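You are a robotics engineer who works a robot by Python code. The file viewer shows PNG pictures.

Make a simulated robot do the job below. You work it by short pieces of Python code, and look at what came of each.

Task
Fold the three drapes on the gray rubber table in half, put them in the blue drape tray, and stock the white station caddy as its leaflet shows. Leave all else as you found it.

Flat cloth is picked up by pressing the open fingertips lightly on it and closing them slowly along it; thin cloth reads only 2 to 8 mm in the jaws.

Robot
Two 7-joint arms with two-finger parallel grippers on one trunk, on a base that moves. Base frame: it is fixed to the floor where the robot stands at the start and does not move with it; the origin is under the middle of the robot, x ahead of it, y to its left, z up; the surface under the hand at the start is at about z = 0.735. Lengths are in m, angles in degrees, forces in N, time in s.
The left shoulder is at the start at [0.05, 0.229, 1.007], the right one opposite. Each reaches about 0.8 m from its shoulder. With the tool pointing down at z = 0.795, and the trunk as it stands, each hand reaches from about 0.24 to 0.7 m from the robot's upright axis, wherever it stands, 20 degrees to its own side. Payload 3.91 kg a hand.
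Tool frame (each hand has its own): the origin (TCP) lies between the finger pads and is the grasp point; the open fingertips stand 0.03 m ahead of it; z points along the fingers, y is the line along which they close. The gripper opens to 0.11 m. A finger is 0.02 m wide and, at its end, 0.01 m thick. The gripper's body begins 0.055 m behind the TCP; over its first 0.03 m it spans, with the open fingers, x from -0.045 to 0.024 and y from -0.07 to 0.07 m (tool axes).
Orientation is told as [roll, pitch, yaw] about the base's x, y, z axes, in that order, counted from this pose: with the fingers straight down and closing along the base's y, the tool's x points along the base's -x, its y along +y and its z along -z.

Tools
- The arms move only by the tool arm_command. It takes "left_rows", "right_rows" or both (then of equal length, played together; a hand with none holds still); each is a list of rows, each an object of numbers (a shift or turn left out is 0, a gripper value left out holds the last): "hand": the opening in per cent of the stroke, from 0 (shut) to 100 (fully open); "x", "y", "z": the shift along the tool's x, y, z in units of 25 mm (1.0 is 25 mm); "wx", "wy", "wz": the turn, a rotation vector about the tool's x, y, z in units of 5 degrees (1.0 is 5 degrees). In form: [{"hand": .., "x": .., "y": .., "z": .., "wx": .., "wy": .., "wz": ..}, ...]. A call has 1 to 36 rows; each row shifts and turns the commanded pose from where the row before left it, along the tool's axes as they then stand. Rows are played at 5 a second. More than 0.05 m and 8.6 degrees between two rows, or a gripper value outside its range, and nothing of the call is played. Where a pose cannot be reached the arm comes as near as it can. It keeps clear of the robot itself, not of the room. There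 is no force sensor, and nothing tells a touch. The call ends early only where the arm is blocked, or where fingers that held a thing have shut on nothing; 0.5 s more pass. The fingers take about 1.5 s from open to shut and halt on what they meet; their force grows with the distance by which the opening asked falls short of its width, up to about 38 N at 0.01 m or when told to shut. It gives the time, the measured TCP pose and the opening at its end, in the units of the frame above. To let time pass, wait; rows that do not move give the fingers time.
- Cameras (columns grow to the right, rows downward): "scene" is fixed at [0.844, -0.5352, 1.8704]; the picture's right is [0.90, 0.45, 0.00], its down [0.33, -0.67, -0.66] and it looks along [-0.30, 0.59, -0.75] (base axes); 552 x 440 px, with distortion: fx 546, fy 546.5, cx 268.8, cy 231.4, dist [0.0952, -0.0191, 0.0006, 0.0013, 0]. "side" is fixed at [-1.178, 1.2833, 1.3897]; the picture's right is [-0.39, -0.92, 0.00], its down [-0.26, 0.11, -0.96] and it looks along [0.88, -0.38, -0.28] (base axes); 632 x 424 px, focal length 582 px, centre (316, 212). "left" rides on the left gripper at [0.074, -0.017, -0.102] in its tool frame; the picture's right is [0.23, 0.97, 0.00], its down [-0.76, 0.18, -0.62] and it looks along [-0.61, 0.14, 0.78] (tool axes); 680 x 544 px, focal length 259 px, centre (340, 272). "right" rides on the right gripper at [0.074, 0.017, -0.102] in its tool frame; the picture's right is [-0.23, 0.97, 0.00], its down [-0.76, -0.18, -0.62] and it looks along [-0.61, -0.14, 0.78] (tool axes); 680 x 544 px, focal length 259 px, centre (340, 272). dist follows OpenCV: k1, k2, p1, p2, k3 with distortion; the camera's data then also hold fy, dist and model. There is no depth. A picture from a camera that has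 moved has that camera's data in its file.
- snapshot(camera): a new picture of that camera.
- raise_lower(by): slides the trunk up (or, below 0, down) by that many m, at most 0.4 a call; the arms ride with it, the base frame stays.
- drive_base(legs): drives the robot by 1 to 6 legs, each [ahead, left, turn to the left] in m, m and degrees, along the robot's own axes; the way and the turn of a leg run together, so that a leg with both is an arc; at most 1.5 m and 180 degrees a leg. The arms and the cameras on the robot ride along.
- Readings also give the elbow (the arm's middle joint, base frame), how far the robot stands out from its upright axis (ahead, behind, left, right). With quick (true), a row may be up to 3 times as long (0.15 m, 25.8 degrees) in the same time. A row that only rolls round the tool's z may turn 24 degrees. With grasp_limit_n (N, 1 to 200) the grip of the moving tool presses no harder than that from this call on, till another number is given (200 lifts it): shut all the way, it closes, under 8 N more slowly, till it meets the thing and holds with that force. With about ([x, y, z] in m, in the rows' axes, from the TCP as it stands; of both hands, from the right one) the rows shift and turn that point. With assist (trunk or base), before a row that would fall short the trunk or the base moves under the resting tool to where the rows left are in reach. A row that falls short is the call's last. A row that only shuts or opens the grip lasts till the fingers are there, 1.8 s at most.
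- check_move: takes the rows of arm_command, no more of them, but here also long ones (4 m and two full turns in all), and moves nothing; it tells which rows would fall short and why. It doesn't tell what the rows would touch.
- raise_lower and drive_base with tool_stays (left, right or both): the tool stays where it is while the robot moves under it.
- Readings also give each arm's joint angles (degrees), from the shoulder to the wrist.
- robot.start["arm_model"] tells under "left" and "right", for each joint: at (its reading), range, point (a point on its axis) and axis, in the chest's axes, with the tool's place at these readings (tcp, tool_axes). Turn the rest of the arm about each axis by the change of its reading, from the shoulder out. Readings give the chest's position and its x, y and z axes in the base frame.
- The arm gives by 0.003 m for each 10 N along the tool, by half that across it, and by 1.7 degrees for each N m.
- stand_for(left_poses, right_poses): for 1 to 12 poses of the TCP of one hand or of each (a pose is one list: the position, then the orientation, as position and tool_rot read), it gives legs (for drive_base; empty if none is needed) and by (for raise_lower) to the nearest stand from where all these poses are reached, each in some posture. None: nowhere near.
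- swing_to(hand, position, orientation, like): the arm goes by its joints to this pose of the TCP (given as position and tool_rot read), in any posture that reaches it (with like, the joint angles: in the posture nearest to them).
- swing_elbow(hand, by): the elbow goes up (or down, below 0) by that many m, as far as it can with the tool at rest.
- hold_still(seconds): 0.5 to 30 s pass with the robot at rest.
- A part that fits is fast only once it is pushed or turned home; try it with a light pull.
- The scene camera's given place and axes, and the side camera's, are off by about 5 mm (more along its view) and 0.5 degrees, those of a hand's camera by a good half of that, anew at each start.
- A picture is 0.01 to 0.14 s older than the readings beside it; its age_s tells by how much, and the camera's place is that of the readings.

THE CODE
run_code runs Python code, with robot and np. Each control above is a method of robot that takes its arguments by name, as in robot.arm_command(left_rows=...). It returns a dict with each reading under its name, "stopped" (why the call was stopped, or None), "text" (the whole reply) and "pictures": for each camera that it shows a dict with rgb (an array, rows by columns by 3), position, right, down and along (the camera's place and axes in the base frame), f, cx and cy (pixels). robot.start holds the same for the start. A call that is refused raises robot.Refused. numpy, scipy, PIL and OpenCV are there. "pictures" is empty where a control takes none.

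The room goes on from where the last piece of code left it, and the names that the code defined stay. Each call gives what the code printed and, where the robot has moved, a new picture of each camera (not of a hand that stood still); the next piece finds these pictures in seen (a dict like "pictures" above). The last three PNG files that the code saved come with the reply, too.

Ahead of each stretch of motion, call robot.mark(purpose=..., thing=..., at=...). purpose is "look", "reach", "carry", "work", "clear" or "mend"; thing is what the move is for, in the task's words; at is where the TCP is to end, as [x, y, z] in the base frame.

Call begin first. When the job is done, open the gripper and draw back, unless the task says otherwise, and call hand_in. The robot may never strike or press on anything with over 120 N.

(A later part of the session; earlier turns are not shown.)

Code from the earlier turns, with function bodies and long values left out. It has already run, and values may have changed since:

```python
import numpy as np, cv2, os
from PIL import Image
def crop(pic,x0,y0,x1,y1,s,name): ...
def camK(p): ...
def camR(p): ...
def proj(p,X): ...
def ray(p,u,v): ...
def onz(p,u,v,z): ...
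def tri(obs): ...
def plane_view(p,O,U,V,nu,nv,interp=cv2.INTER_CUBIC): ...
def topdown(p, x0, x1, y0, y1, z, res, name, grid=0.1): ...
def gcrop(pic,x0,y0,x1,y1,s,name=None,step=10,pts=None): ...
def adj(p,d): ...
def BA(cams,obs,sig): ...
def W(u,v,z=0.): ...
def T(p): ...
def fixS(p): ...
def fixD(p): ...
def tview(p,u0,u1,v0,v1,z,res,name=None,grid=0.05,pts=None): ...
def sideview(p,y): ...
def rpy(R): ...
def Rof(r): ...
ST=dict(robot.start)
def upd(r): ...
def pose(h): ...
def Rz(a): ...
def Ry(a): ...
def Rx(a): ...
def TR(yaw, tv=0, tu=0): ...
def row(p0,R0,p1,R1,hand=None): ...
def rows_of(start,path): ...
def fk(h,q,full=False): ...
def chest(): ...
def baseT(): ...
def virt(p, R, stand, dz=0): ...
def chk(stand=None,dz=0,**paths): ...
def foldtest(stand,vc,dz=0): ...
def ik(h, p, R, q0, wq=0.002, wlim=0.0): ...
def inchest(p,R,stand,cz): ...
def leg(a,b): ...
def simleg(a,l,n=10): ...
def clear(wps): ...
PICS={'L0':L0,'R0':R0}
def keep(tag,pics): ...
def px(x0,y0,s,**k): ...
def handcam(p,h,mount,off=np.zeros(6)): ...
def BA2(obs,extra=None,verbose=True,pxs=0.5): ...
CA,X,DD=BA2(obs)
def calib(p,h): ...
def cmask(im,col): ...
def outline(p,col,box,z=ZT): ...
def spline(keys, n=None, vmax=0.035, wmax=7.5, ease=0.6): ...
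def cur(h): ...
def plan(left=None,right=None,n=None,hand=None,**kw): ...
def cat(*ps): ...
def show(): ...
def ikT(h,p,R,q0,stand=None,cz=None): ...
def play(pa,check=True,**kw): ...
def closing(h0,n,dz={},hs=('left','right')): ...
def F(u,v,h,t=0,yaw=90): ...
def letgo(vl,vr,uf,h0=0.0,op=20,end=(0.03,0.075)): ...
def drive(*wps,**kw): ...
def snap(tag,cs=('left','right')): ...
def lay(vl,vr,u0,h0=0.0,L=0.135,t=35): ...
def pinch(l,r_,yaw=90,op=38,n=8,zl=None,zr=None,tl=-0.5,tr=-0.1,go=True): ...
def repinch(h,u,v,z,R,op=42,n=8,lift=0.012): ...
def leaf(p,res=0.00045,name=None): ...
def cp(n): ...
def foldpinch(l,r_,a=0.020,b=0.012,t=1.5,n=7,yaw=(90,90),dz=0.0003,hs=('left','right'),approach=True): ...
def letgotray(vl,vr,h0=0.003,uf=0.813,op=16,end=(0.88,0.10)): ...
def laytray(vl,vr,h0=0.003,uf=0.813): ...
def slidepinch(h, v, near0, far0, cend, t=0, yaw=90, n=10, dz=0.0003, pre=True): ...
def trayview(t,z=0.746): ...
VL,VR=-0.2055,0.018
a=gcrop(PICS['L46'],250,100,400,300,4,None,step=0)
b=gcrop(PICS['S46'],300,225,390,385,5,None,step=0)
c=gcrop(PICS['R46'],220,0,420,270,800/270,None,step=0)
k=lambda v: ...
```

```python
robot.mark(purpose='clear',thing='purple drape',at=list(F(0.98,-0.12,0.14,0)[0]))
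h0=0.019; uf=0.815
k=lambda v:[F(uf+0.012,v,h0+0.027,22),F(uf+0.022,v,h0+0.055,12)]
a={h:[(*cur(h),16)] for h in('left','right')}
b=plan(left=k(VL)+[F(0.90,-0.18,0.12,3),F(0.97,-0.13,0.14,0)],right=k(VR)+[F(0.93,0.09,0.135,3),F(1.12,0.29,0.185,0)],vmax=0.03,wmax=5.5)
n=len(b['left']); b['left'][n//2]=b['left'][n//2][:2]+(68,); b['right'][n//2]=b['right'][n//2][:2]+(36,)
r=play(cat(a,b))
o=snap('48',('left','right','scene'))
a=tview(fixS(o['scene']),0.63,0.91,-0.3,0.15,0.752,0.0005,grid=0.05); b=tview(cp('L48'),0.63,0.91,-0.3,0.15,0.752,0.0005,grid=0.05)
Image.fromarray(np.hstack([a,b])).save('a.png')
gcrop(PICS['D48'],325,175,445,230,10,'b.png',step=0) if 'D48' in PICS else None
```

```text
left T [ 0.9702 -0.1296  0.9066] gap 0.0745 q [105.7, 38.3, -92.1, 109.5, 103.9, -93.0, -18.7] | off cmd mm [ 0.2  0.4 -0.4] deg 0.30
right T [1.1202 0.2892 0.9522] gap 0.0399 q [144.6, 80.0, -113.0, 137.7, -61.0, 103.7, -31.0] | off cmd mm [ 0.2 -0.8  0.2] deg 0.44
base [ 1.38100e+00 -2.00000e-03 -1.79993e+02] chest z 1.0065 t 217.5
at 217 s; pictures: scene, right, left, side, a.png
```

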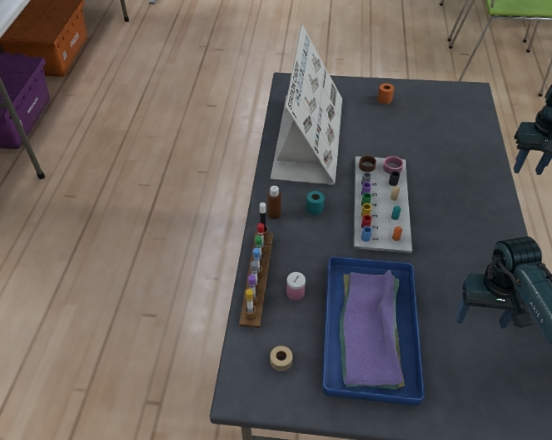

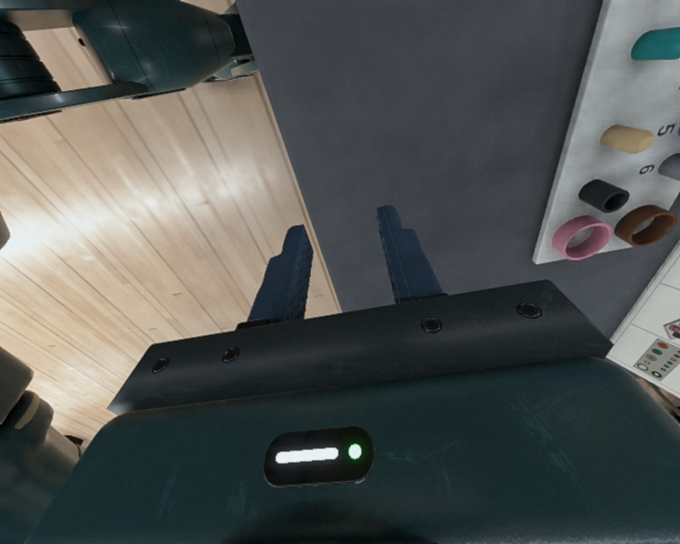

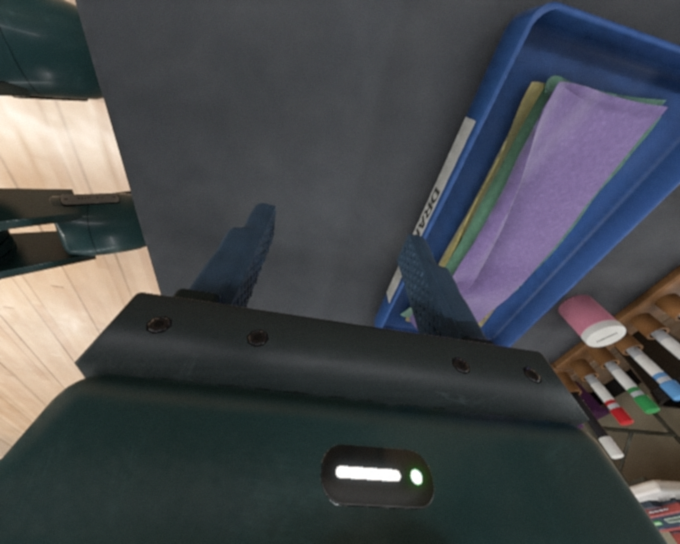

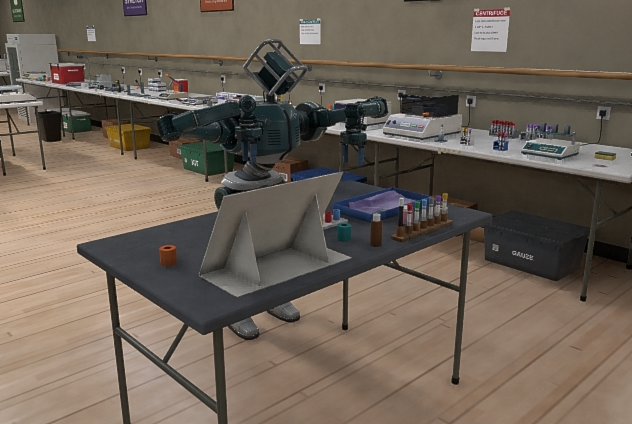

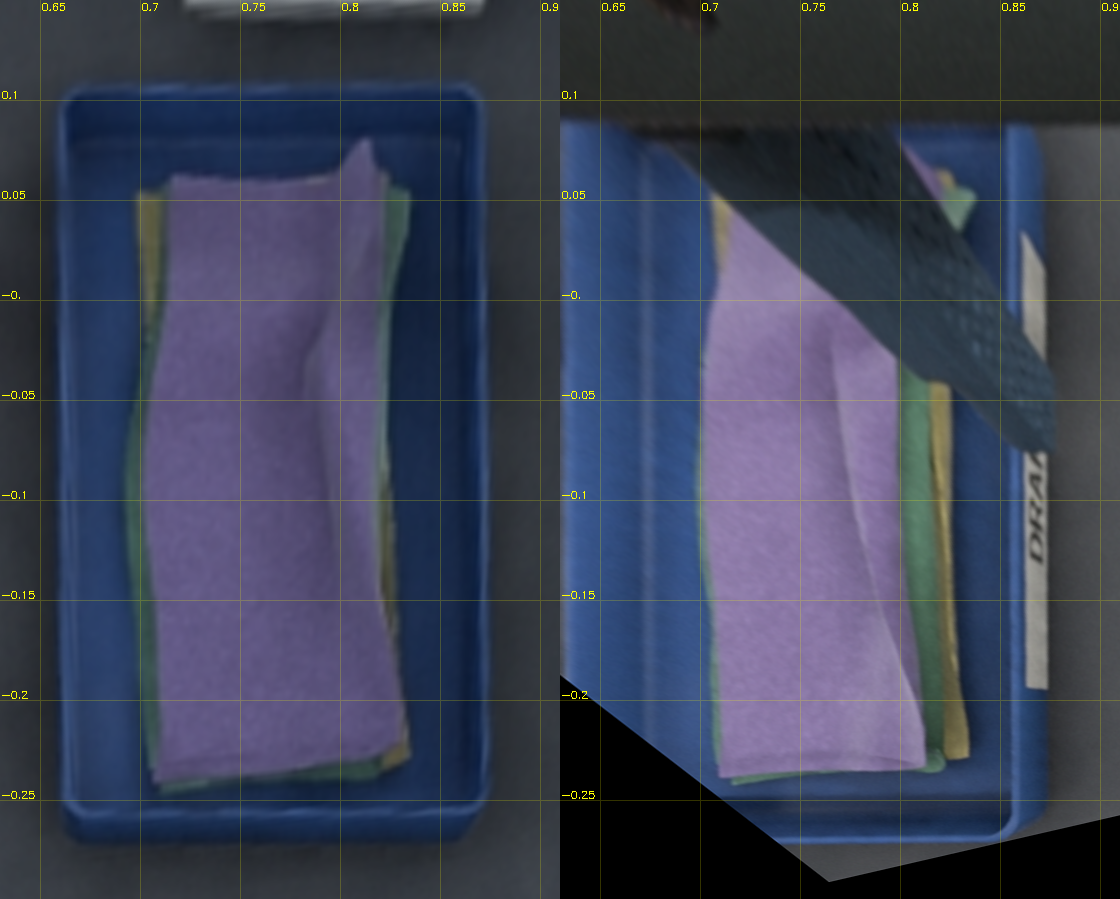

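```python
keep('49',seen)
gcrop(PICS['D49'],325,175,445,230,10,'b.png',step=0)
gcrop(PICS['S49'],320,250,430,410,7,'a.png',step=0)
x,e=tri([(fixS(PICS['S49']),389.5,269.5),(fixD(PICS['D49']),349.5,201.5)]); print(T(x),e)
def clear(wps):
    for a,b in zip(wps,wps[1:]):
        l=leg(a,b); print('leg',np.round(l,3))
        for s in simleg(a,l,4):
            dt=np.hypot(max(0.425-s[0],0,s[0]-1.178),max(-0.335-s[1],0,s[1]-0.96))
            kn=[np.array(s[:2])+Rz(s[2])[:2,:2]@np.array([0.22,y]) for y in(-0.18,0,0.18)]
            dl=min(np.linalg.norm(k-np.array(g)) for k in kn for g in[(0.48,-0.26),(1.12,-0.26),(0.48,0.885),(1.12,0.885),(0.8,0.885)])
            c,A=chest(); w=lambda p:(np.array(s[:2])+Rz(s[2])[:2,:2]@(A.T@(np.array(p)-c))[:2]).round(2).tolist()
            print('  ',np.round(s,2).tolist(),'table %.2f knee %.2f'%(dt,dl),'hands',w(pose('left')[0]),w(pose('right')[0]),'elbows',w(ST['left_elbow']),w(ST['right_elbow']))
b=baseT(); clear([(b[0],b[1],180),(1.5,0.9,185),(0.87,1.35,268)])
```

```text
[0.80715937 0.05742309 0.77986387] [[-0.5, 0.4], [-0.4, -0.2]]
leg [-0.158 -0.896  5.   ]
   [1.42, 0.22, 181.25] table 0.24 knee 0.31 hands [1.01, 0.09] [1.15, 0.51] elbows [1.13, -0.19] [1.31, 0.75]
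   [1.45, 0.45, 182.5] table 0.27 knee 0.29 hands [1.05, 0.3] [1.18, 0.73] elbows [1.17, 0.03] [1.33, 0.97]
   [1.48, 0.67, 183.75] table 0.30 knee 0.13 hands [1.08, 0.52] [1.2, 0.95] elbows [1.21, 0.25] [1.35, 1.2]
   [1.5, 0.9, 185.0] table 0.32 knee 0.16 hands [1.1, 0.74] [1.21, 1.17] elbows [1.24, 0.47] [1.36, 1.42]
leg [ 0.117 -0.838 83.   ]
   [1.42, 1.09, 205.75] table 0.27 knee 0.15 hands [1.1, 0.8] [1.05, 1.24] elbows [1.33, 0.6] [1.1, 1.53]
   [1.27, 1.24, 226.5] table 0.30 knee 0.15 hands [1.08, 0.86] [0.88, 1.26] elbows [1.36, 0.75] [0.82, 1.54]
   [1.08, 1.33, 247.25] table 0.37 knee 0.18 hands [1.04, 0.91] [0.71, 1.21] elbows [1.34, 0.9] [0.55, 1.45]
   [0.87, 1.35, 268.0] table 0.39 knee 0.25 hands [0.98, 0.93] [0.57, 1.1] elbows [1.27, 1.04] [0.34, 1.27]
at 217 s; pictures: b.png, a.png
```

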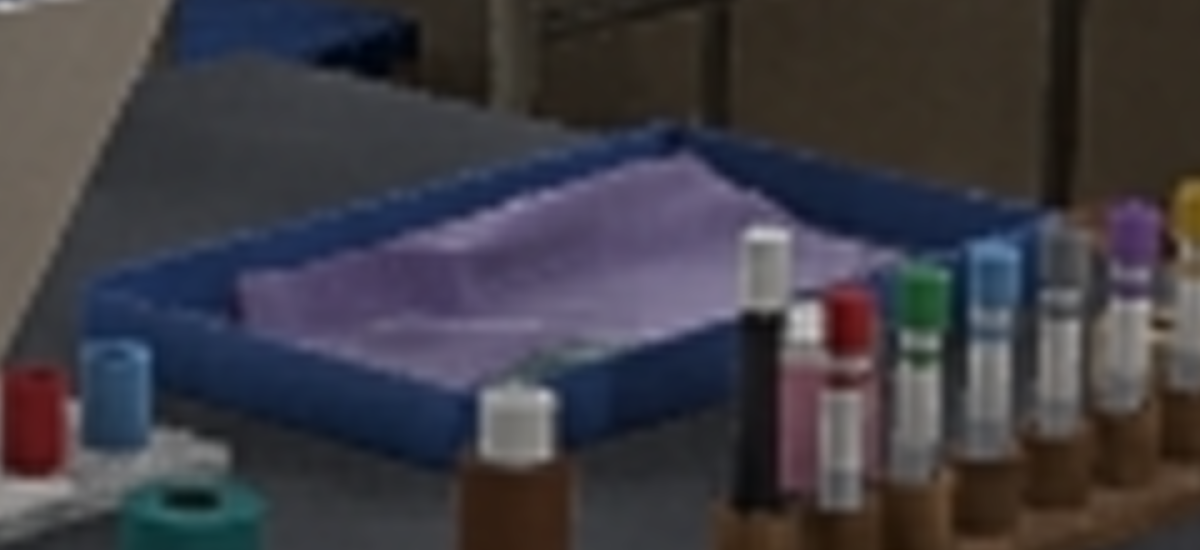

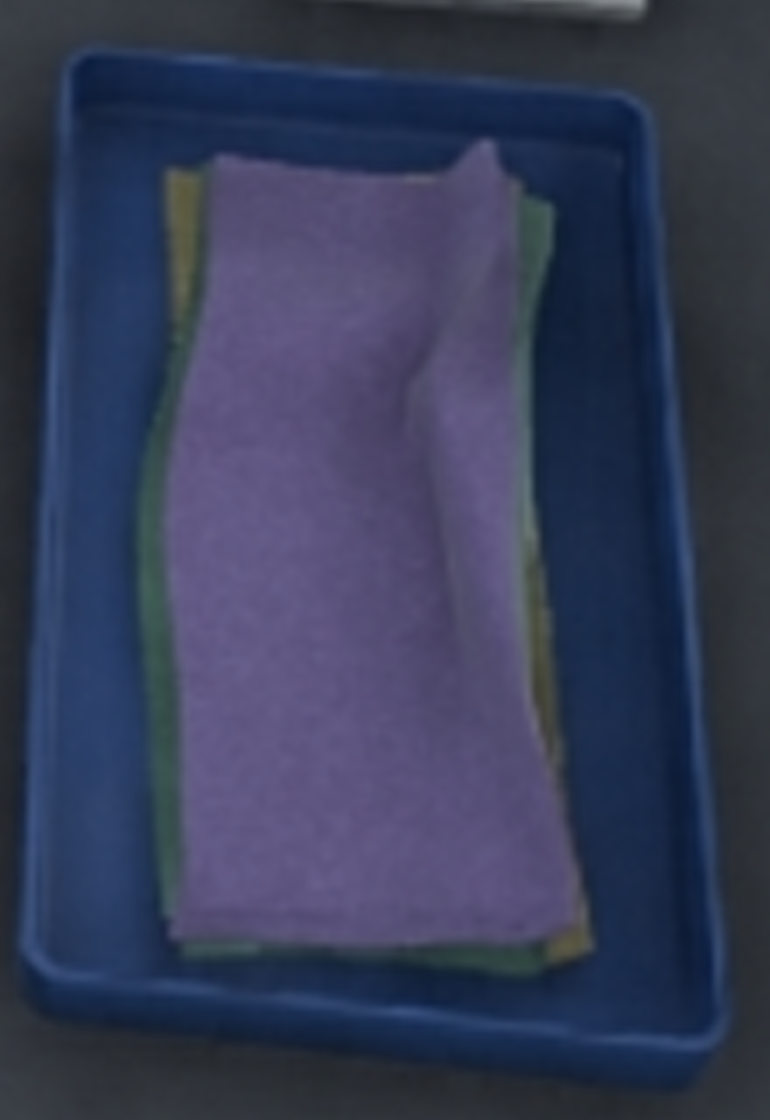

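```python
robot.mark(purpose='reach',thing='orange roll',at=list(W(0.814,0.824,0.80)))
r=drive((1.52,0.92,186),(0.80,1.33,270))
```

```text
NOTE None ['cut short: leg 2']
left T [0.9183 0.9117 0.9061] gap 0.0745 q [105.7, 38.3, -92.0, 109.5, 103.9, -93.0, -18.7]
right T [0.4979 1.0587 0.9516] gap 0.0399 q [144.5, 79.9, -113.0, 137.6, -61.0, 103.6, -30.9]
base [  0.787   1.322 -89.591] chest z 1.0066 t 233.5
at 233 s; pictures: scene, right, left, side
```

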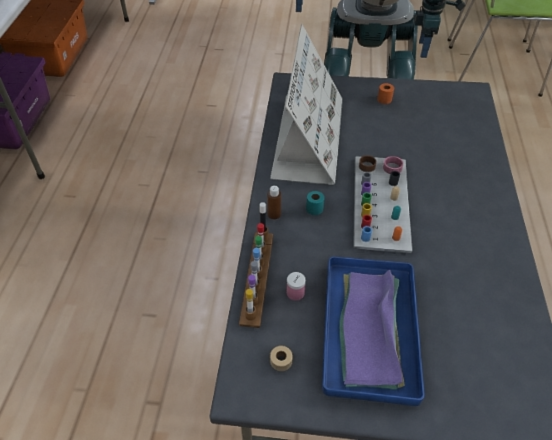

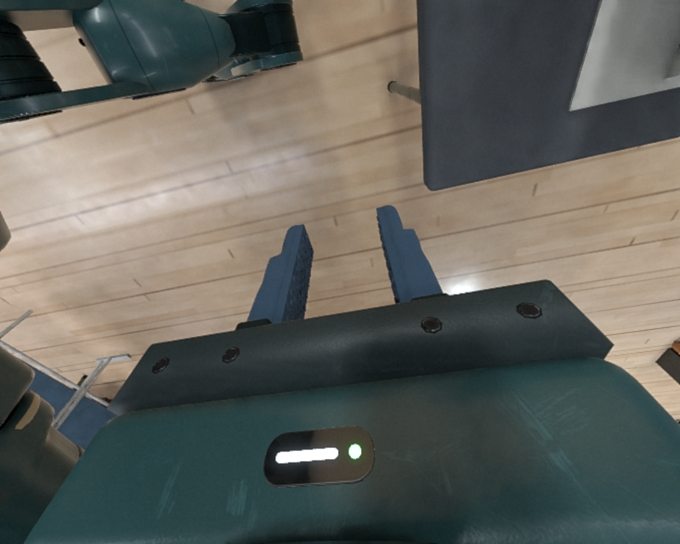

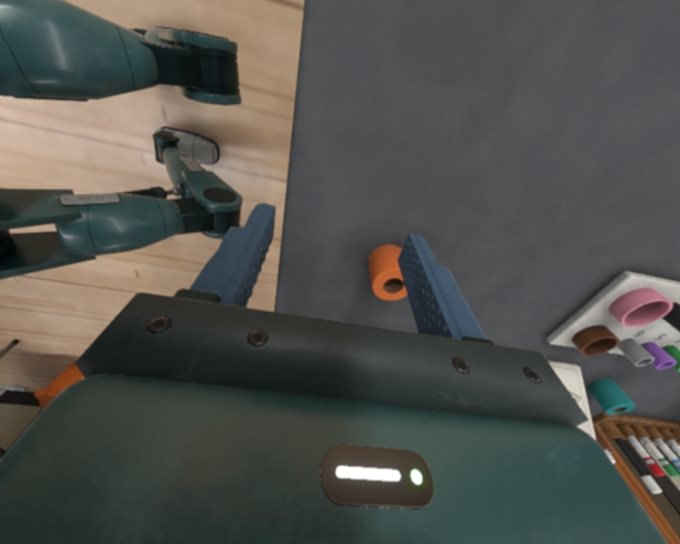

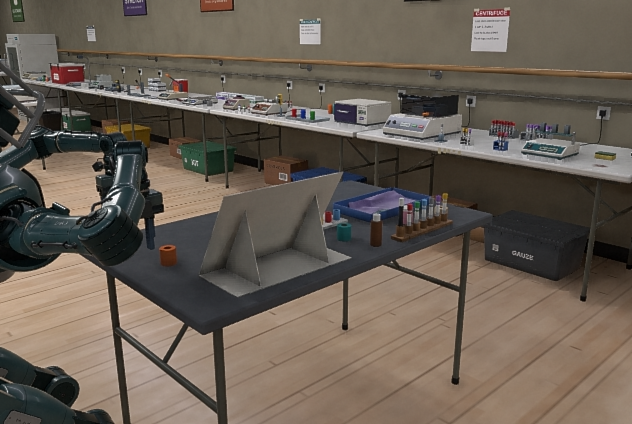

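```python
keep('50',seen)
a=gcrop(PICS['R12'],370,0,600,230,3.2,None,step=0); b=gcrop(PICS['R42'],460,40,680,270,3.2,None,step=0)
Image.fromarray(np.hstack([a,b])).save('a.png')
a=gcrop(PICS['R46'],340,0,580,300,2.8,None,step=0); b=gcrop(PICS['L12'],360,110,620,410,2.8,None,step=0)
Image.fromarray(np.hstack([a,b])).save('b.png')
a=gcrop(PICS['R19'],400,140,510,230,6,None,step=0); b=gcrop(PICS['R20'],510,110,620,200,6,None,step=0); c=gcrop(PICS['L46'],330,130,440,220,6,None,step=0); d=gcrop(PICS['R13'],500,0,680,180,3,None,step=0)
Image.fromarray(np.vstack([np.hstack([a,b]),np.hstack([c,d,np.zeros((540,120,3),np.uint8)])])).save('c.png')
```

```text
at 233 s; pictures: a.png, b.png, c.png
```

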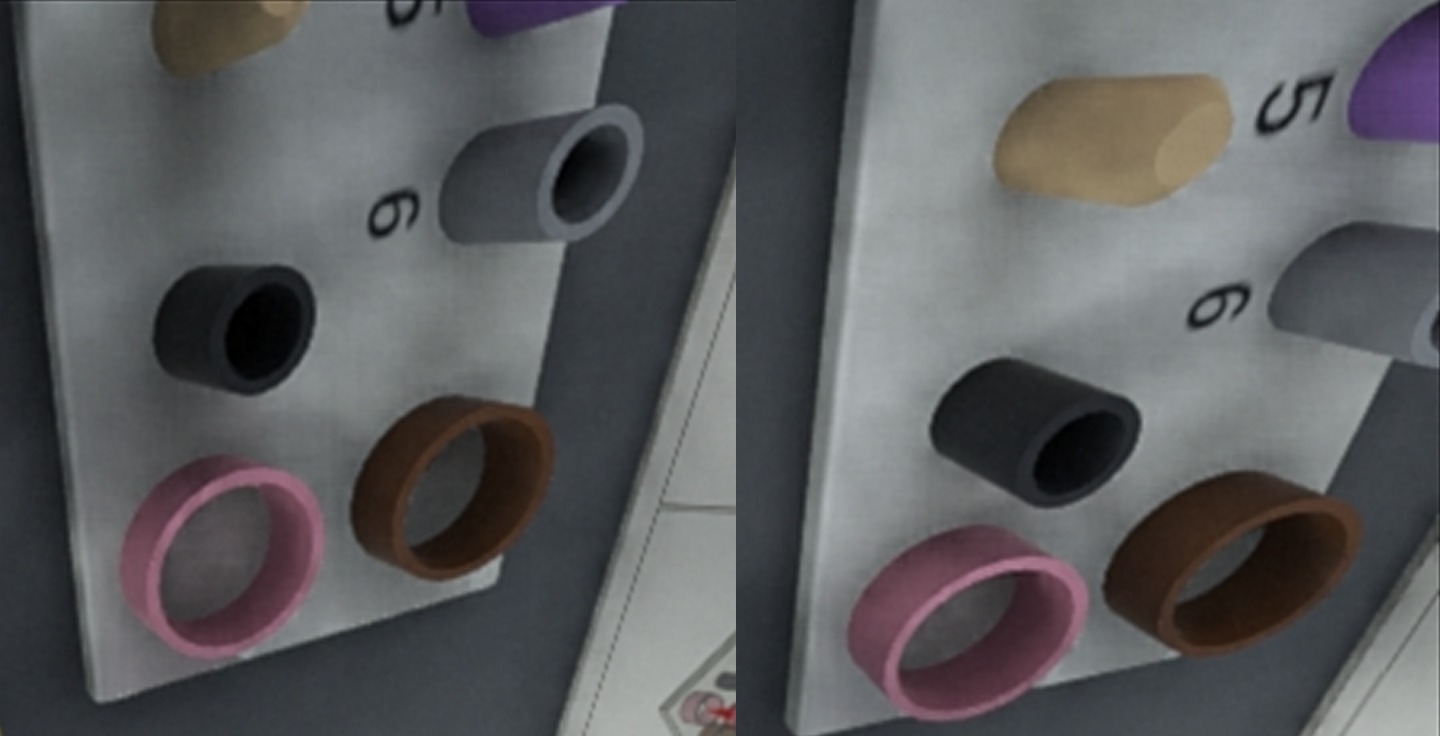

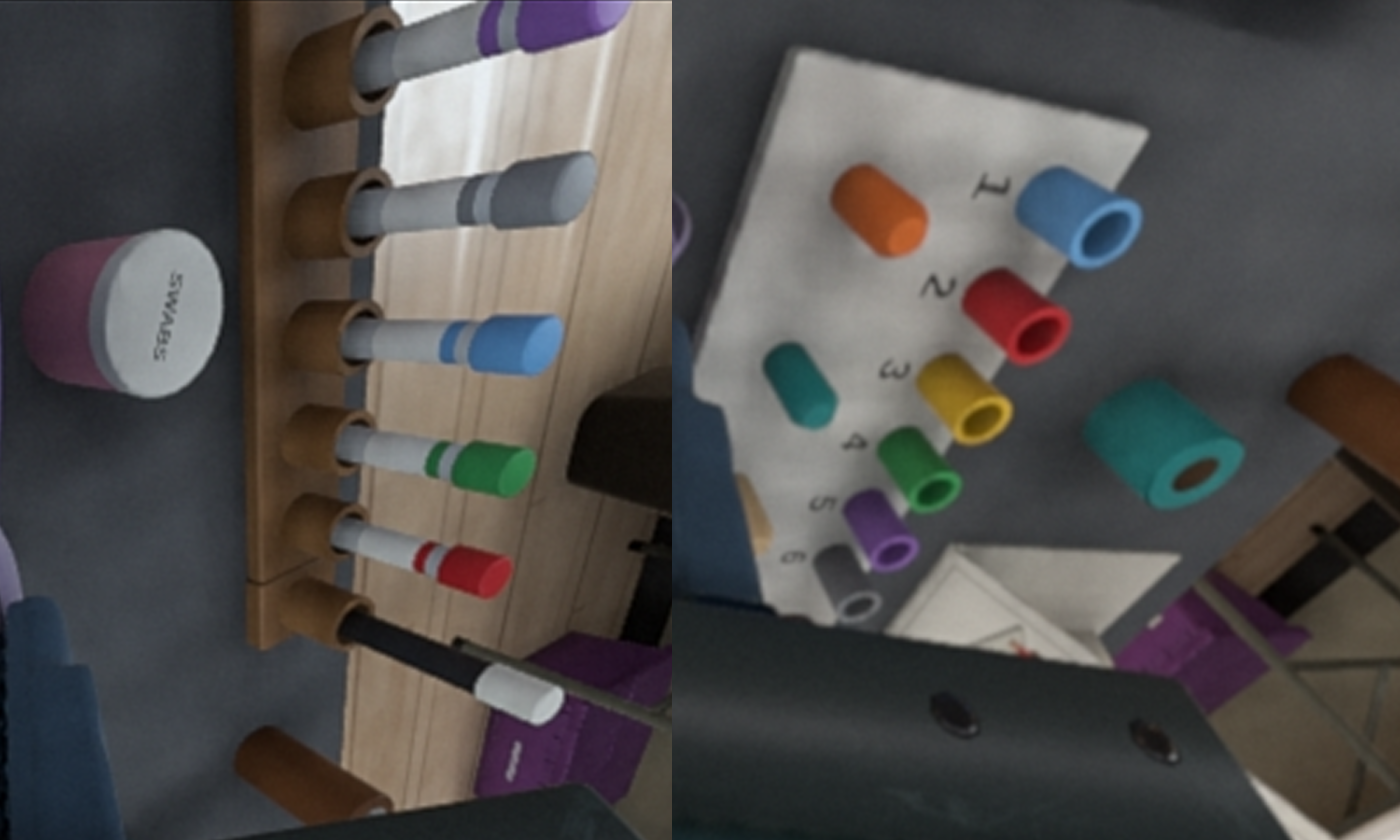

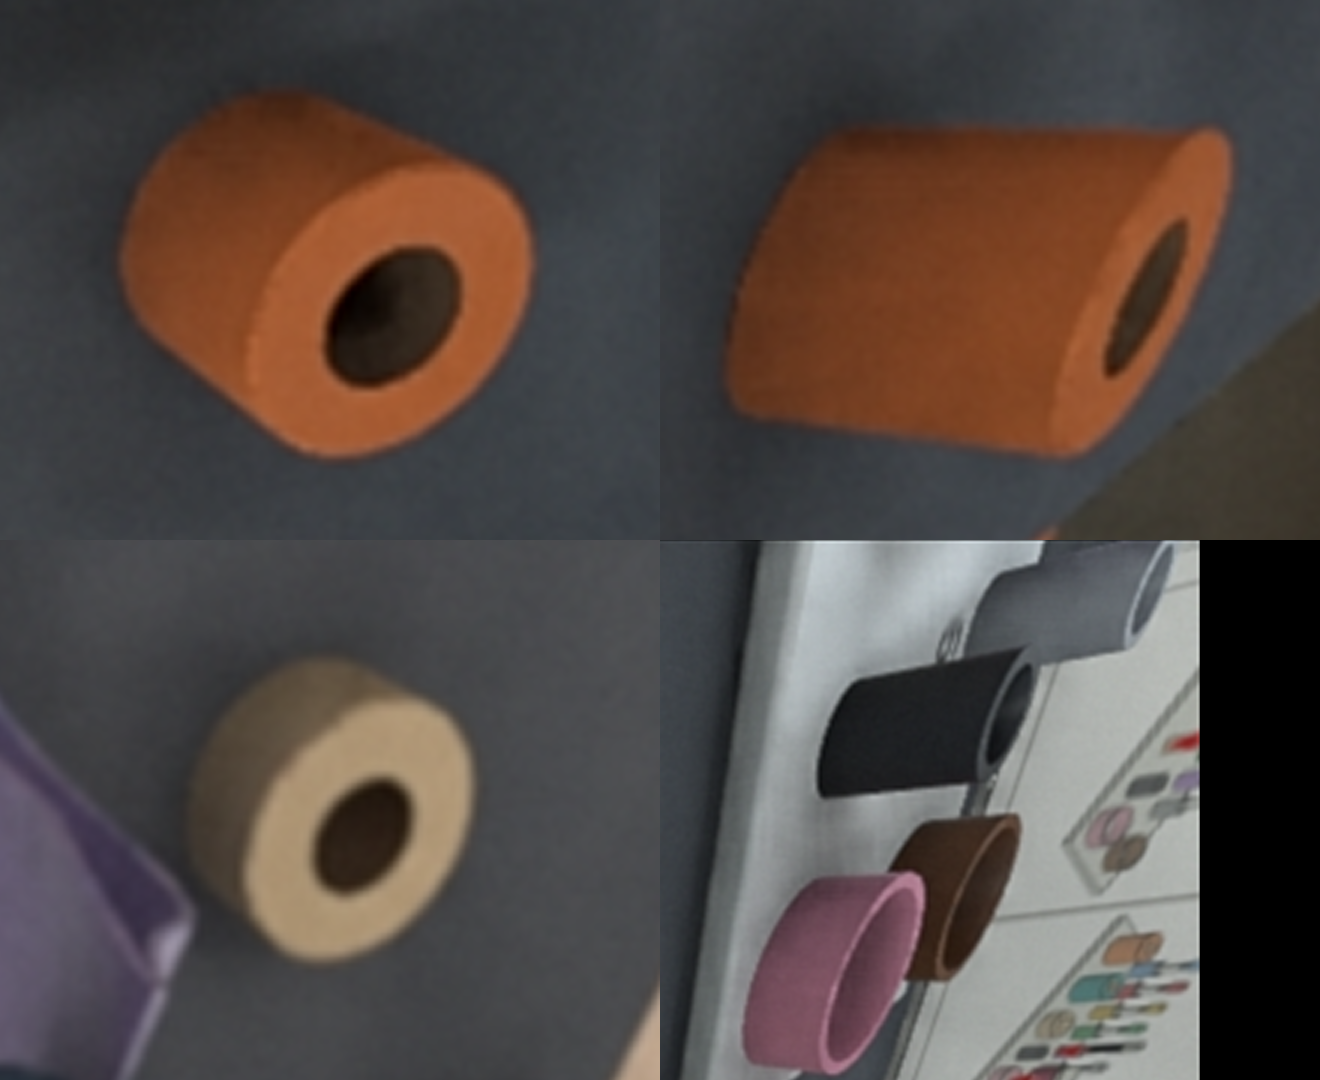

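```python
from scipy.optimize import minimize
from scipy.ndimage import map_coordinates, gaussian_filter
a=px(370,0,3.2,s6=(591,171),blk=(263,329),pink=(236,565),brn=(474,492))
b=px(460,40,3.2,blk=(349,449),pink=(251,637),brn=(523,577),pt=(457,143))
c=px(360,110,2.8,po=(233,237),pte=(148,411))
s=px(330,140,8,pink=(505,180),brn=(302,170),blk=(524,273),pt=(531,385),pte=(540,537),po=(551,705),s6=(296,281))
G=dict(X)
for n in s:
    o=[(cam,*d[n]) for cam,d in((cp('R12'),a),(cp('R42'),b),(cp('L12'),c),(CA['S'],s)) if n in d]
    G[n],e=tri(o); print(n,T(G[n]).round(4),e)
def gripmask(h):
    ks=[k for k in PICS if k[0]==h][:60]
    m=np.zeros((544,680),np.uint8)
    if h=='R': cv2.fillPoly(m,[np.int32([[0,544],[100,415],[145,335],[550,272],[620,345],[680,390],[680,544]])],1)
    else: cv2.fillPoly(m,[np.int32([[0,544],[0,450],[70,360],[130,287],[545,345],[595,420],[680,520],[680,544]])],1)
    return m
GM={h:gripmask(h) for h in 'LR'}
def occl(tag):
    p=PICS[tag]; h='left' if tag[0]=='L' else 'right'; m=GM[tag[0]].copy(); st=p['st']; R=Rof(st[h+'_tool_rot']); t=np.array(st[h+'_position']); g=st[h+'_finger_gap']/2
    for sy in(-1,1):
        P=[t+R@np.array([x,sy*(g+y),z]) for x in(-0.011,0.011) for y,z in((-0.001,0.031),(0.011,0.031),(-0.001,-0.055),(0.03,-0.055))]
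        cv2.fillConvexPoly(m,cv2.convexHull(proj(p,P).astype(np.int32)),1)
    return m
ANG=np.linspace(0,2*np.pi,72,endpoint=False); CS=np.stack([np.cos(ANG),np.sin(ANG),0*ANG],1)
def sampler(img,sig=0.5):
    im=gaussian_filter(np.sqrt(img.astype(float)+8)*10,(sig,sig,0))
    from scipy.ndimage import spline_filter
    ch=[spline_filter(im[...,i]) for i in range(3)]
    return lambda uv:np.stack([map_coordinates(c,[uv[:,1],uv[:,0]],order=3,prefilter=False,mode='nearest') for c in ch],1)
def edgescore(cam,S,c,r,sign=0,w=None,B=None):
    cs=CS if B is None else CS@B.T
    uv=proj(cam,c+r*cs); t=np.roll(uv,-1,0)-np.roll(uv,1,0); n=np.stack([t[:,1],-t[:,0]],1); n/=np.linalg.norm(n,axis=1)[:,None]
    if np.sum(n*(uv-uv.mean(0)))<0: n=-n
    d=S(uv+0.6*n)-S(uv-0.6*n)
    g=np.linalg.norm(d,axis=1) if sign==0 else sign*d.sum(1)/1.7
    g=np.sign(g)*np.sqrt(np.abs(g)+1)
    return g.mean() if w is None else (g*w).sum()/w.sum()
def fitcirc(cam,c,r,sign=0,S=None,rng_=0.004,rr=0.1,w=None,r2=None):
    S=S or sampler(cam['rgb']); best=[]
    sc=lambda cc,k: edgescore(cam,S,cc,r*k,sign,w)+(edgescore(cam,S,cc,r2*k,0,w) if r2 else 0)
    for dx in np.arange(-rng_,rng_+1e-6,0.001):
        for dy in np.arange(-rng_,rng_+1e-6,0.001):
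            best.append((sc(c+[dx,dy,0],1),dx,dy))
    _,dx,dy=max(best)
    f=lambda x:-sc(c+[x[0]/1000,x[1]/1000,0],1+np.clip(x[2]/10,-rr,rr))
    x0=np.array([dx*1000,dy*1000,0]); s=minimize(f,x0,method='Nelder-Mead',options=dict(initial_simplex=x0+np.vstack([np.zeros(3),np.eye(3)*0.4]),xatol=0.01,fatol=1e-3))
    return c+[s.x[0]/1000,s.x[1]/1000,0],r*(1+np.clip(s.x[2]/10,-rr,rr)),-s.fun
def patch(cam,c,half,res=0.0002,circ=()):
    t=T(c); im=tview(cam,t[0]-half,t[0]+half+1e-9,t[1]-half,t[1]+half+1e-9,t[2],res,grid=0)
    for cc,r in circ:
        q=T(cc)
        for a in ANG[::3]: cv2.circle(im,(int(((q[0]+r*np.cos(a))-(t[0]-half))/res*16),int(((t[1]+half)-(q[1]+r*np.sin(a)))/res*16)),12,(255,0,255),-1,cv2.LINE_AA,4)
    return im
ims=[]
for n,v in(('s6','R12'),('blk','R12'),('pink','R12'),('brn','R12'),('s1','L12'),('pt','R42'),('org','R19'),('teal','R7'),('tan','L46'),('jar','R46'),('tb','R0'),('bot','L0')):
    t=T(G[n]); ims.append(tview(cp(v),t[0]-0.035,t[0]+0.035+1e-9,t[1]-0.035,t[1]+0.035+1e-9,t[2],0.0002,grid=0.005)[:349,:349])
Image.fromarray(np.vstack([np.hstack(ims[i:i+4]) for i in(0,4,8)])).save('a.png')
```

```text
pink [0.8311 0.4647 0.7682] [[1.7, 1.7], [1.9, 2.0], [0.5, 1.5]]
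brn [0.7564 0.4638 0.7677] [[0.8, 2.1], [2.4, 1.3], [0.3, 1.3]]
blk [0.8333 0.4004 0.7838] [[1.6, 1.1], [1.6, 1.5], [0.5, 0.9]]
pt [0.8329 0.3405 0.7872] [[2.9, 2.5], [0.3, 0.7]]
pte [0.8321 0.2647 0.7912] [[0.1, 0.8], [0.0, 0.3]]
po [0.833  0.1916 0.7903] [[-0.2, -0.5], [-0.1, -0.2]]
s6 [0.7528 0.3885 0.7837] [[2.9, 1.8], [0.4, 0.8]]
at 233 s; pictures: a.png
```

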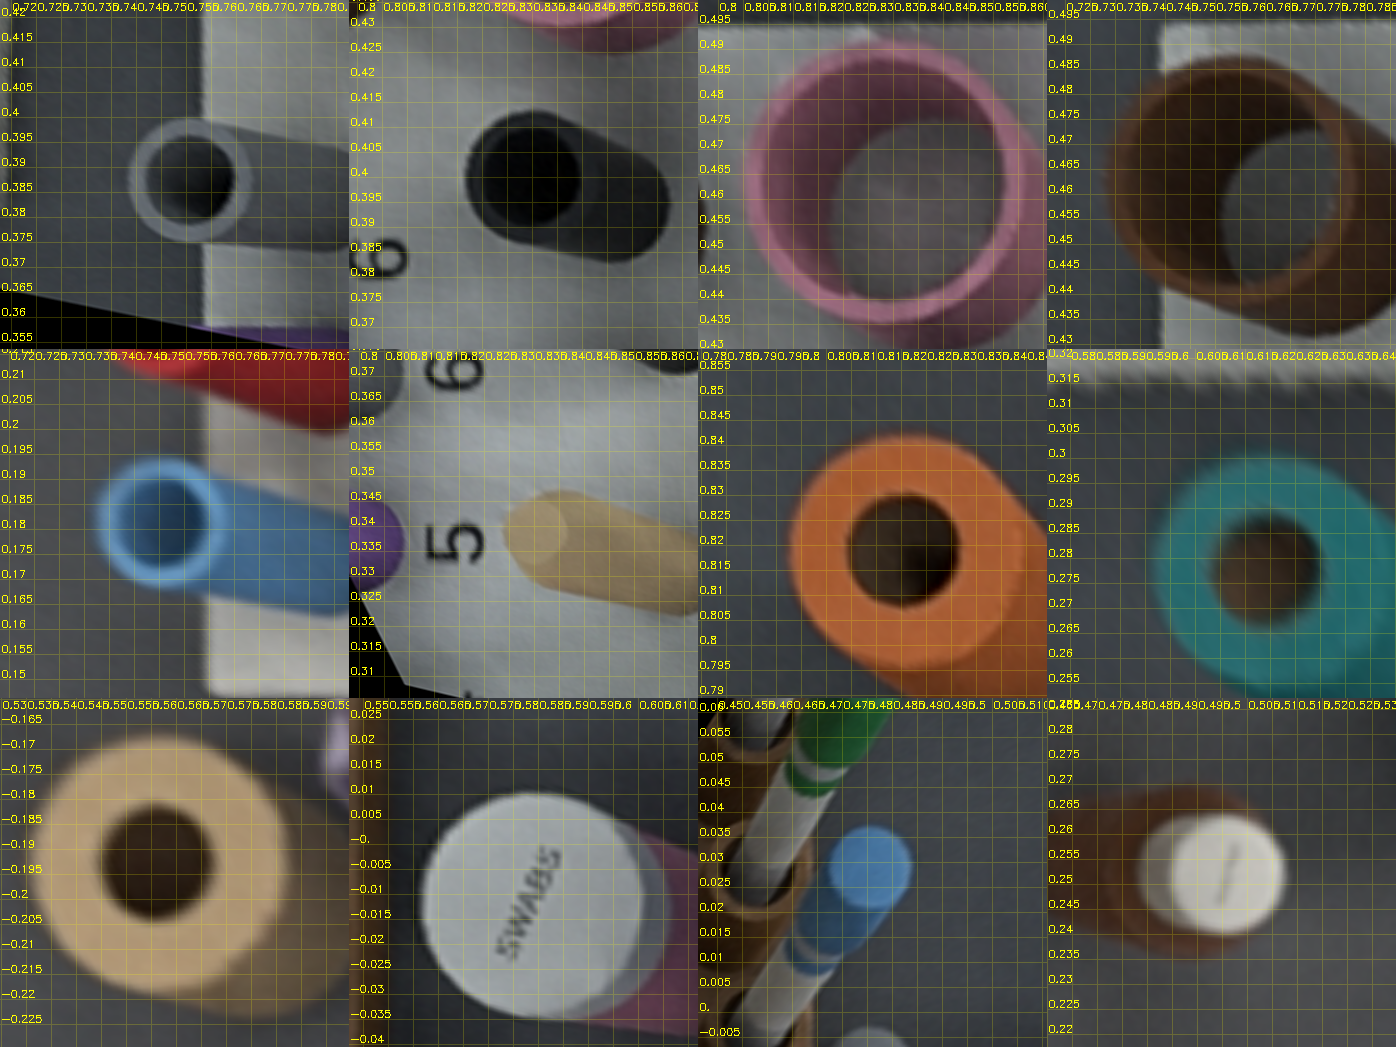

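```python
RAD=dict(s1=(.0093,.0123),s2=(.0093,.0123),s3=(.0093,.0123),s4=(.0093,.0123),s5=(.0093,.0123),s6=(.0093,.0123),blk=(.0103,.0133),pink=(.025,.028),brn=(.0215,.0245),
 org=(.0115,.0235),teal=(.0115,.0235),tan=(.0115,.0255),jar=(.0225,None))
views=['R0','L0','R1','L1','R3','R7','L7','R9','R12','L12','R19','L19','R24','L24','R25','L25','R26','L26','R29','L29','R31','L31','R37','R39','L39','R41','R42','L42','R44','L44','R45','L45','R46','L46','R48','L48','L50','L10','L15']
auto={}; sheet=[]
for v in views:
    cam=cp(v); m=occl(v); S=None
    for n,(r1,r2) in RAD.items():
        d=G[n]-cam['position']; dist=np.linalg.norm(d)
        if dist>0.48 or -d[2]/dist<0.5: continue
        uv=proj(cam,G[n]+((r2 or r1)+0.003)*CS)
        if uv.min()<2 or uv[:,0].max()>677 or uv[:,1].max()>541: continue
        if m[uv[:,1].astype(int),uv[:,0].astype(int)].any(): continue
        S=S or sampler(cam['rgb'])
        g0=G[n]+(W(0,-0.003) if v[0]=='R' and v not in('R0','R1','R3') else 0)
        c,rr_,sc=fitcirc(cam,g0,r1,-1 if r2 else 1,S,rng_=0.005,r2=r2)
        auto.setdefault(v,{})[n]=(c,rr_,sc)
        im=patch(cam,c,0.03,0.0005,[(c,rr_)])[:120,:120].copy(); cv2.putText(im,v+' '+n,(1,10),0,0.38,(255,255,0),1); sheet.append(im)
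print(len(sheet))
while len(sheet)%13: sheet.append(np.zeros((120,120,3),np.uint8))
Image.fromarray(np.vstack([np.hstack(sheet[i:i+13]) for i in range(0,len(sheet),13)])).save('a.png')
```

```text
59
at 233 s; pictures: a.png
```

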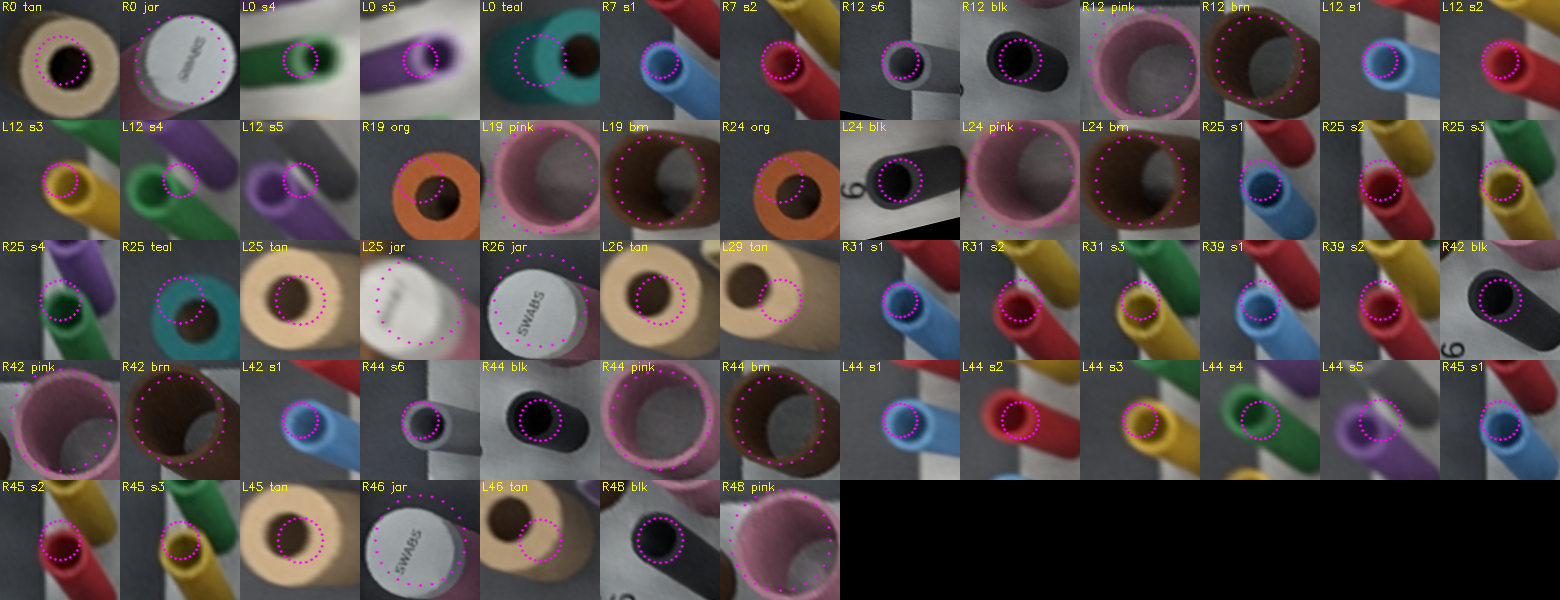

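```python
auto={}; sheet=[]
for v in views:
    cam=cp(v); m=occl(v); S=None
    for n,(r1,r2) in RAD.items():
        d=G[n]-cam['position']; dist=np.linalg.norm(d)
        if dist>0.48 or -d[2]/dist<0.5: continue
        uv=proj(cam,G[n]+((r2 or r1)+0.003)*CS)
        if uv.min()<2 or uv[:,0].max()>677 or uv[:,1].max()>541: continue
        if m[uv[:,1].astype(int),uv[:,0].astype(int)].any(): continue
        S=S or sampler(cam['rgb'])
        g0=G[n]+(W(0,-0.003) if v[0]=='R' and v not in('R0','R1','R3') else W(-0.002,0) if v[0]=='L' and v!='L0' else 0)
        c,rr_,sc=fitcirc(cam,g0,r1,1 if r2 else -1,S,rng_=0.005,r2=r2)
        auto.setdefault(v,{})[n]=(c,rr_,sc)
        im=patch(cam,c,0.03,0.0005,[(c,rr_)])[:120,:120].copy(); cv2.putText(im,v+' '+n,(1,10),0,0.38,(255,255,0),1); sheet.append(im)
while len(sheet)%13: sheet.append(np.zeros((120,120,3),np.uint8))
Image.fromarray(np.vstack([np.hstack(sheet[i:i+13]) for i in range(0,len(sheet),13)])).save('a.png')
for v in auto: print(v,{n:((T(c-G[n])[:2]*1000).round(1).tolist(),round(r*1000,1)) for n,(c,r,s) in auto[v].items()})
```

```text
R0 {'tan': ([-0.1, 2.3], np.float64(11.2)), 'jar': ([0.0, 0.9], np.float64(22.4))}
L0 {'s4': ([2.9, -0.5], np.float64(8.4)), 's5': ([3.6, 0.8], np.float64(8.4)), 'teal': ([1.9, -0.1], np.float64(11.4))}
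R7 {'s1': ([4.7, -5.5], np.float64(9.1)), 's2': ([5.6, -7.2], np.float64(9.0))}
R12 {'s6': ([2.8, -1.0], np.float64(9.1)), 'blk': ([1.3, -0.4], np.float64(10.1)), 'pink': ([2.2, -1.3], np.float64(24.7)), 'brn': ([1.7, -0.9], np.float64(21.6))}
L12 {'s1': ([-2.7, 0.3], np.float64(9.3)), 's2': ([-2.0, -0.2], np.float64(9.2)), 's3': ([-3.9, 0.2], np.float64(9.5)), 's4': ([-4.2, 0.9], np.float64(9.4)), 's5': ([-3.5, 0.6], np.float64(9.3))}
R19 {'org': ([6.1, -5.3], np.float64(11.4))}
L19 {'pink': ([-3.4, 2.4], np.float64(25.1)), 'brn': ([-5.8, 2.3], np.float64(22.0))}
R24 {'org': ([7.7, -5.4], np.float64(11.3))}
L24 {'blk': ([-3.6, 2.5], np.float64(10.2)), 'pink': ([-4.1, 2.0], np.float64(25.1)), 'brn': ([-6.2, 2.1], np.float64(22.0))}
R25 {'s1': ([3.6, -4.4], np.float64(9.0)), 's2': ([4.3, -5.9], np.float64(8.9)), 's3': ([3.5, -6.0], np.float64(9.2)), 's4': ([3.7, -6.2], np.float64(9.1)), 'teal': ([6.7, -7.5], np.float64(11.3))}
L25 {'tan': ([-3.2, 0.0], np.float64(11.3)), 'jar': ([-5.8, 0.7], np.float64(23.5))}
R26 {'jar': ([1.4, -6.2], np.float64(22.3))}
L26 {'tan': ([-3.7, 2.2], np.float64(11.5))}
L29 {'tan': ([-5.4, 0.8], np.float64(11.4))}
R31 {'s1': ([6.5, -5.4], np.float64(9.0)), 's2': ([6.5, -6.2], np.float64(8.4)), 's3': ([4.9, -7.2], np.float64(8.4))}
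R39 {'s1': ([5.2, -6.2], np.float64(8.4)), 's2': ([6.1, -6.6], np.float64(8.4))}
R42 {'blk': ([2.9, -0.7], np.float64(10.0)), 'pink': ([3.0, -0.6], np.float64(24.6)), 'brn': ([3.0, -0.5], np.float64(21.5))}
L42 {'s1': ([-3.5, 0.6], np.float64(9.4))}
R44 {'s6': ([3.8, -0.8], np.float64(9.1)), 'blk': ([2.3, -0.3], np.float64(9.9)), 'pink': ([3.2, -1.3], np.float64(24.6)), 'brn': ([3.1, -1.0], np.float64(21.6))}
L44 {'s1': ([-1.9, 0.2], np.float64(9.3)), 's2': ([-0.2, -0.9], np.float64(8.4)), 's3': ([-2.9, -0.2], np.float64(9.4)), 's4': ([-1.8, -0.7], np.float64(8.4)), 's5': ([-2.6, -0.1], np.float64(9.3))}
R45 {'s1': ([4.0, -4.9], np.float64(9.1)), 's2': ([4.9, -6.6], np.float64(8.9)), 's3': ([4.0, -6.6], np.float64(9.2))}
L45 {'tan': ([-3.1, -0.0], np.float64(11.4))}
R46 {'jar': ([1.6, -6.1], np.float64(22.3))}
L46 {'tan': ([-3.6, 2.0], np.float64(11.4))}
R48 {'blk': ([3.0, -1.5], np.float64(10.1)), 'pink': ([2.6, -1.4], np.float64(24.6))}
at 233 s; pictures: a.png
```

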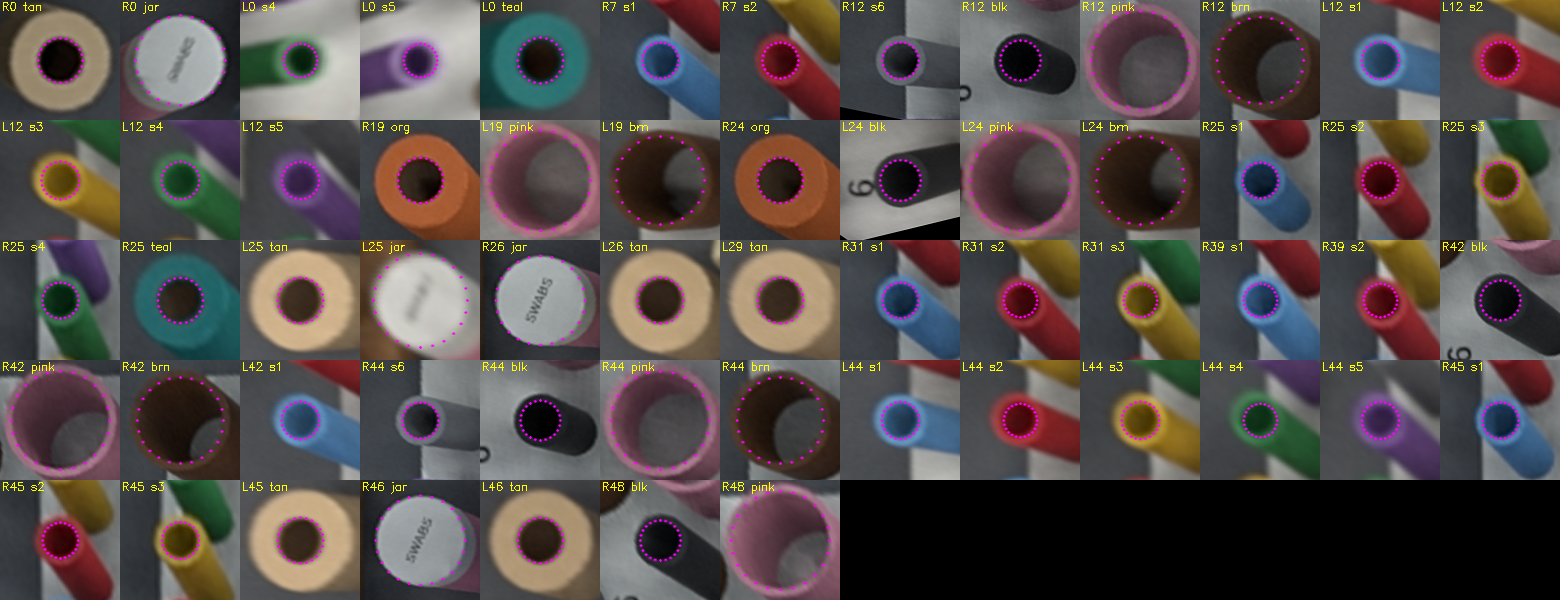

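```python
rowsI=[]
for v,boxes in(('L2',[(205,185),(415,228)]),('R3',[(225,225),(428,180)]),('L4',[(258,195),(372,218)]),('R4',[(262,215),(378,190)])):
    rowsI.append(np.vstack([gcrop(PICS[v],x,y,x+45,y+55,8,None,step=10) for x,y in boxes]))
Image.fromarray(np.hstack(rowsI)).save('a.png')
```

```text
at 233 s; pictures: a.png
```

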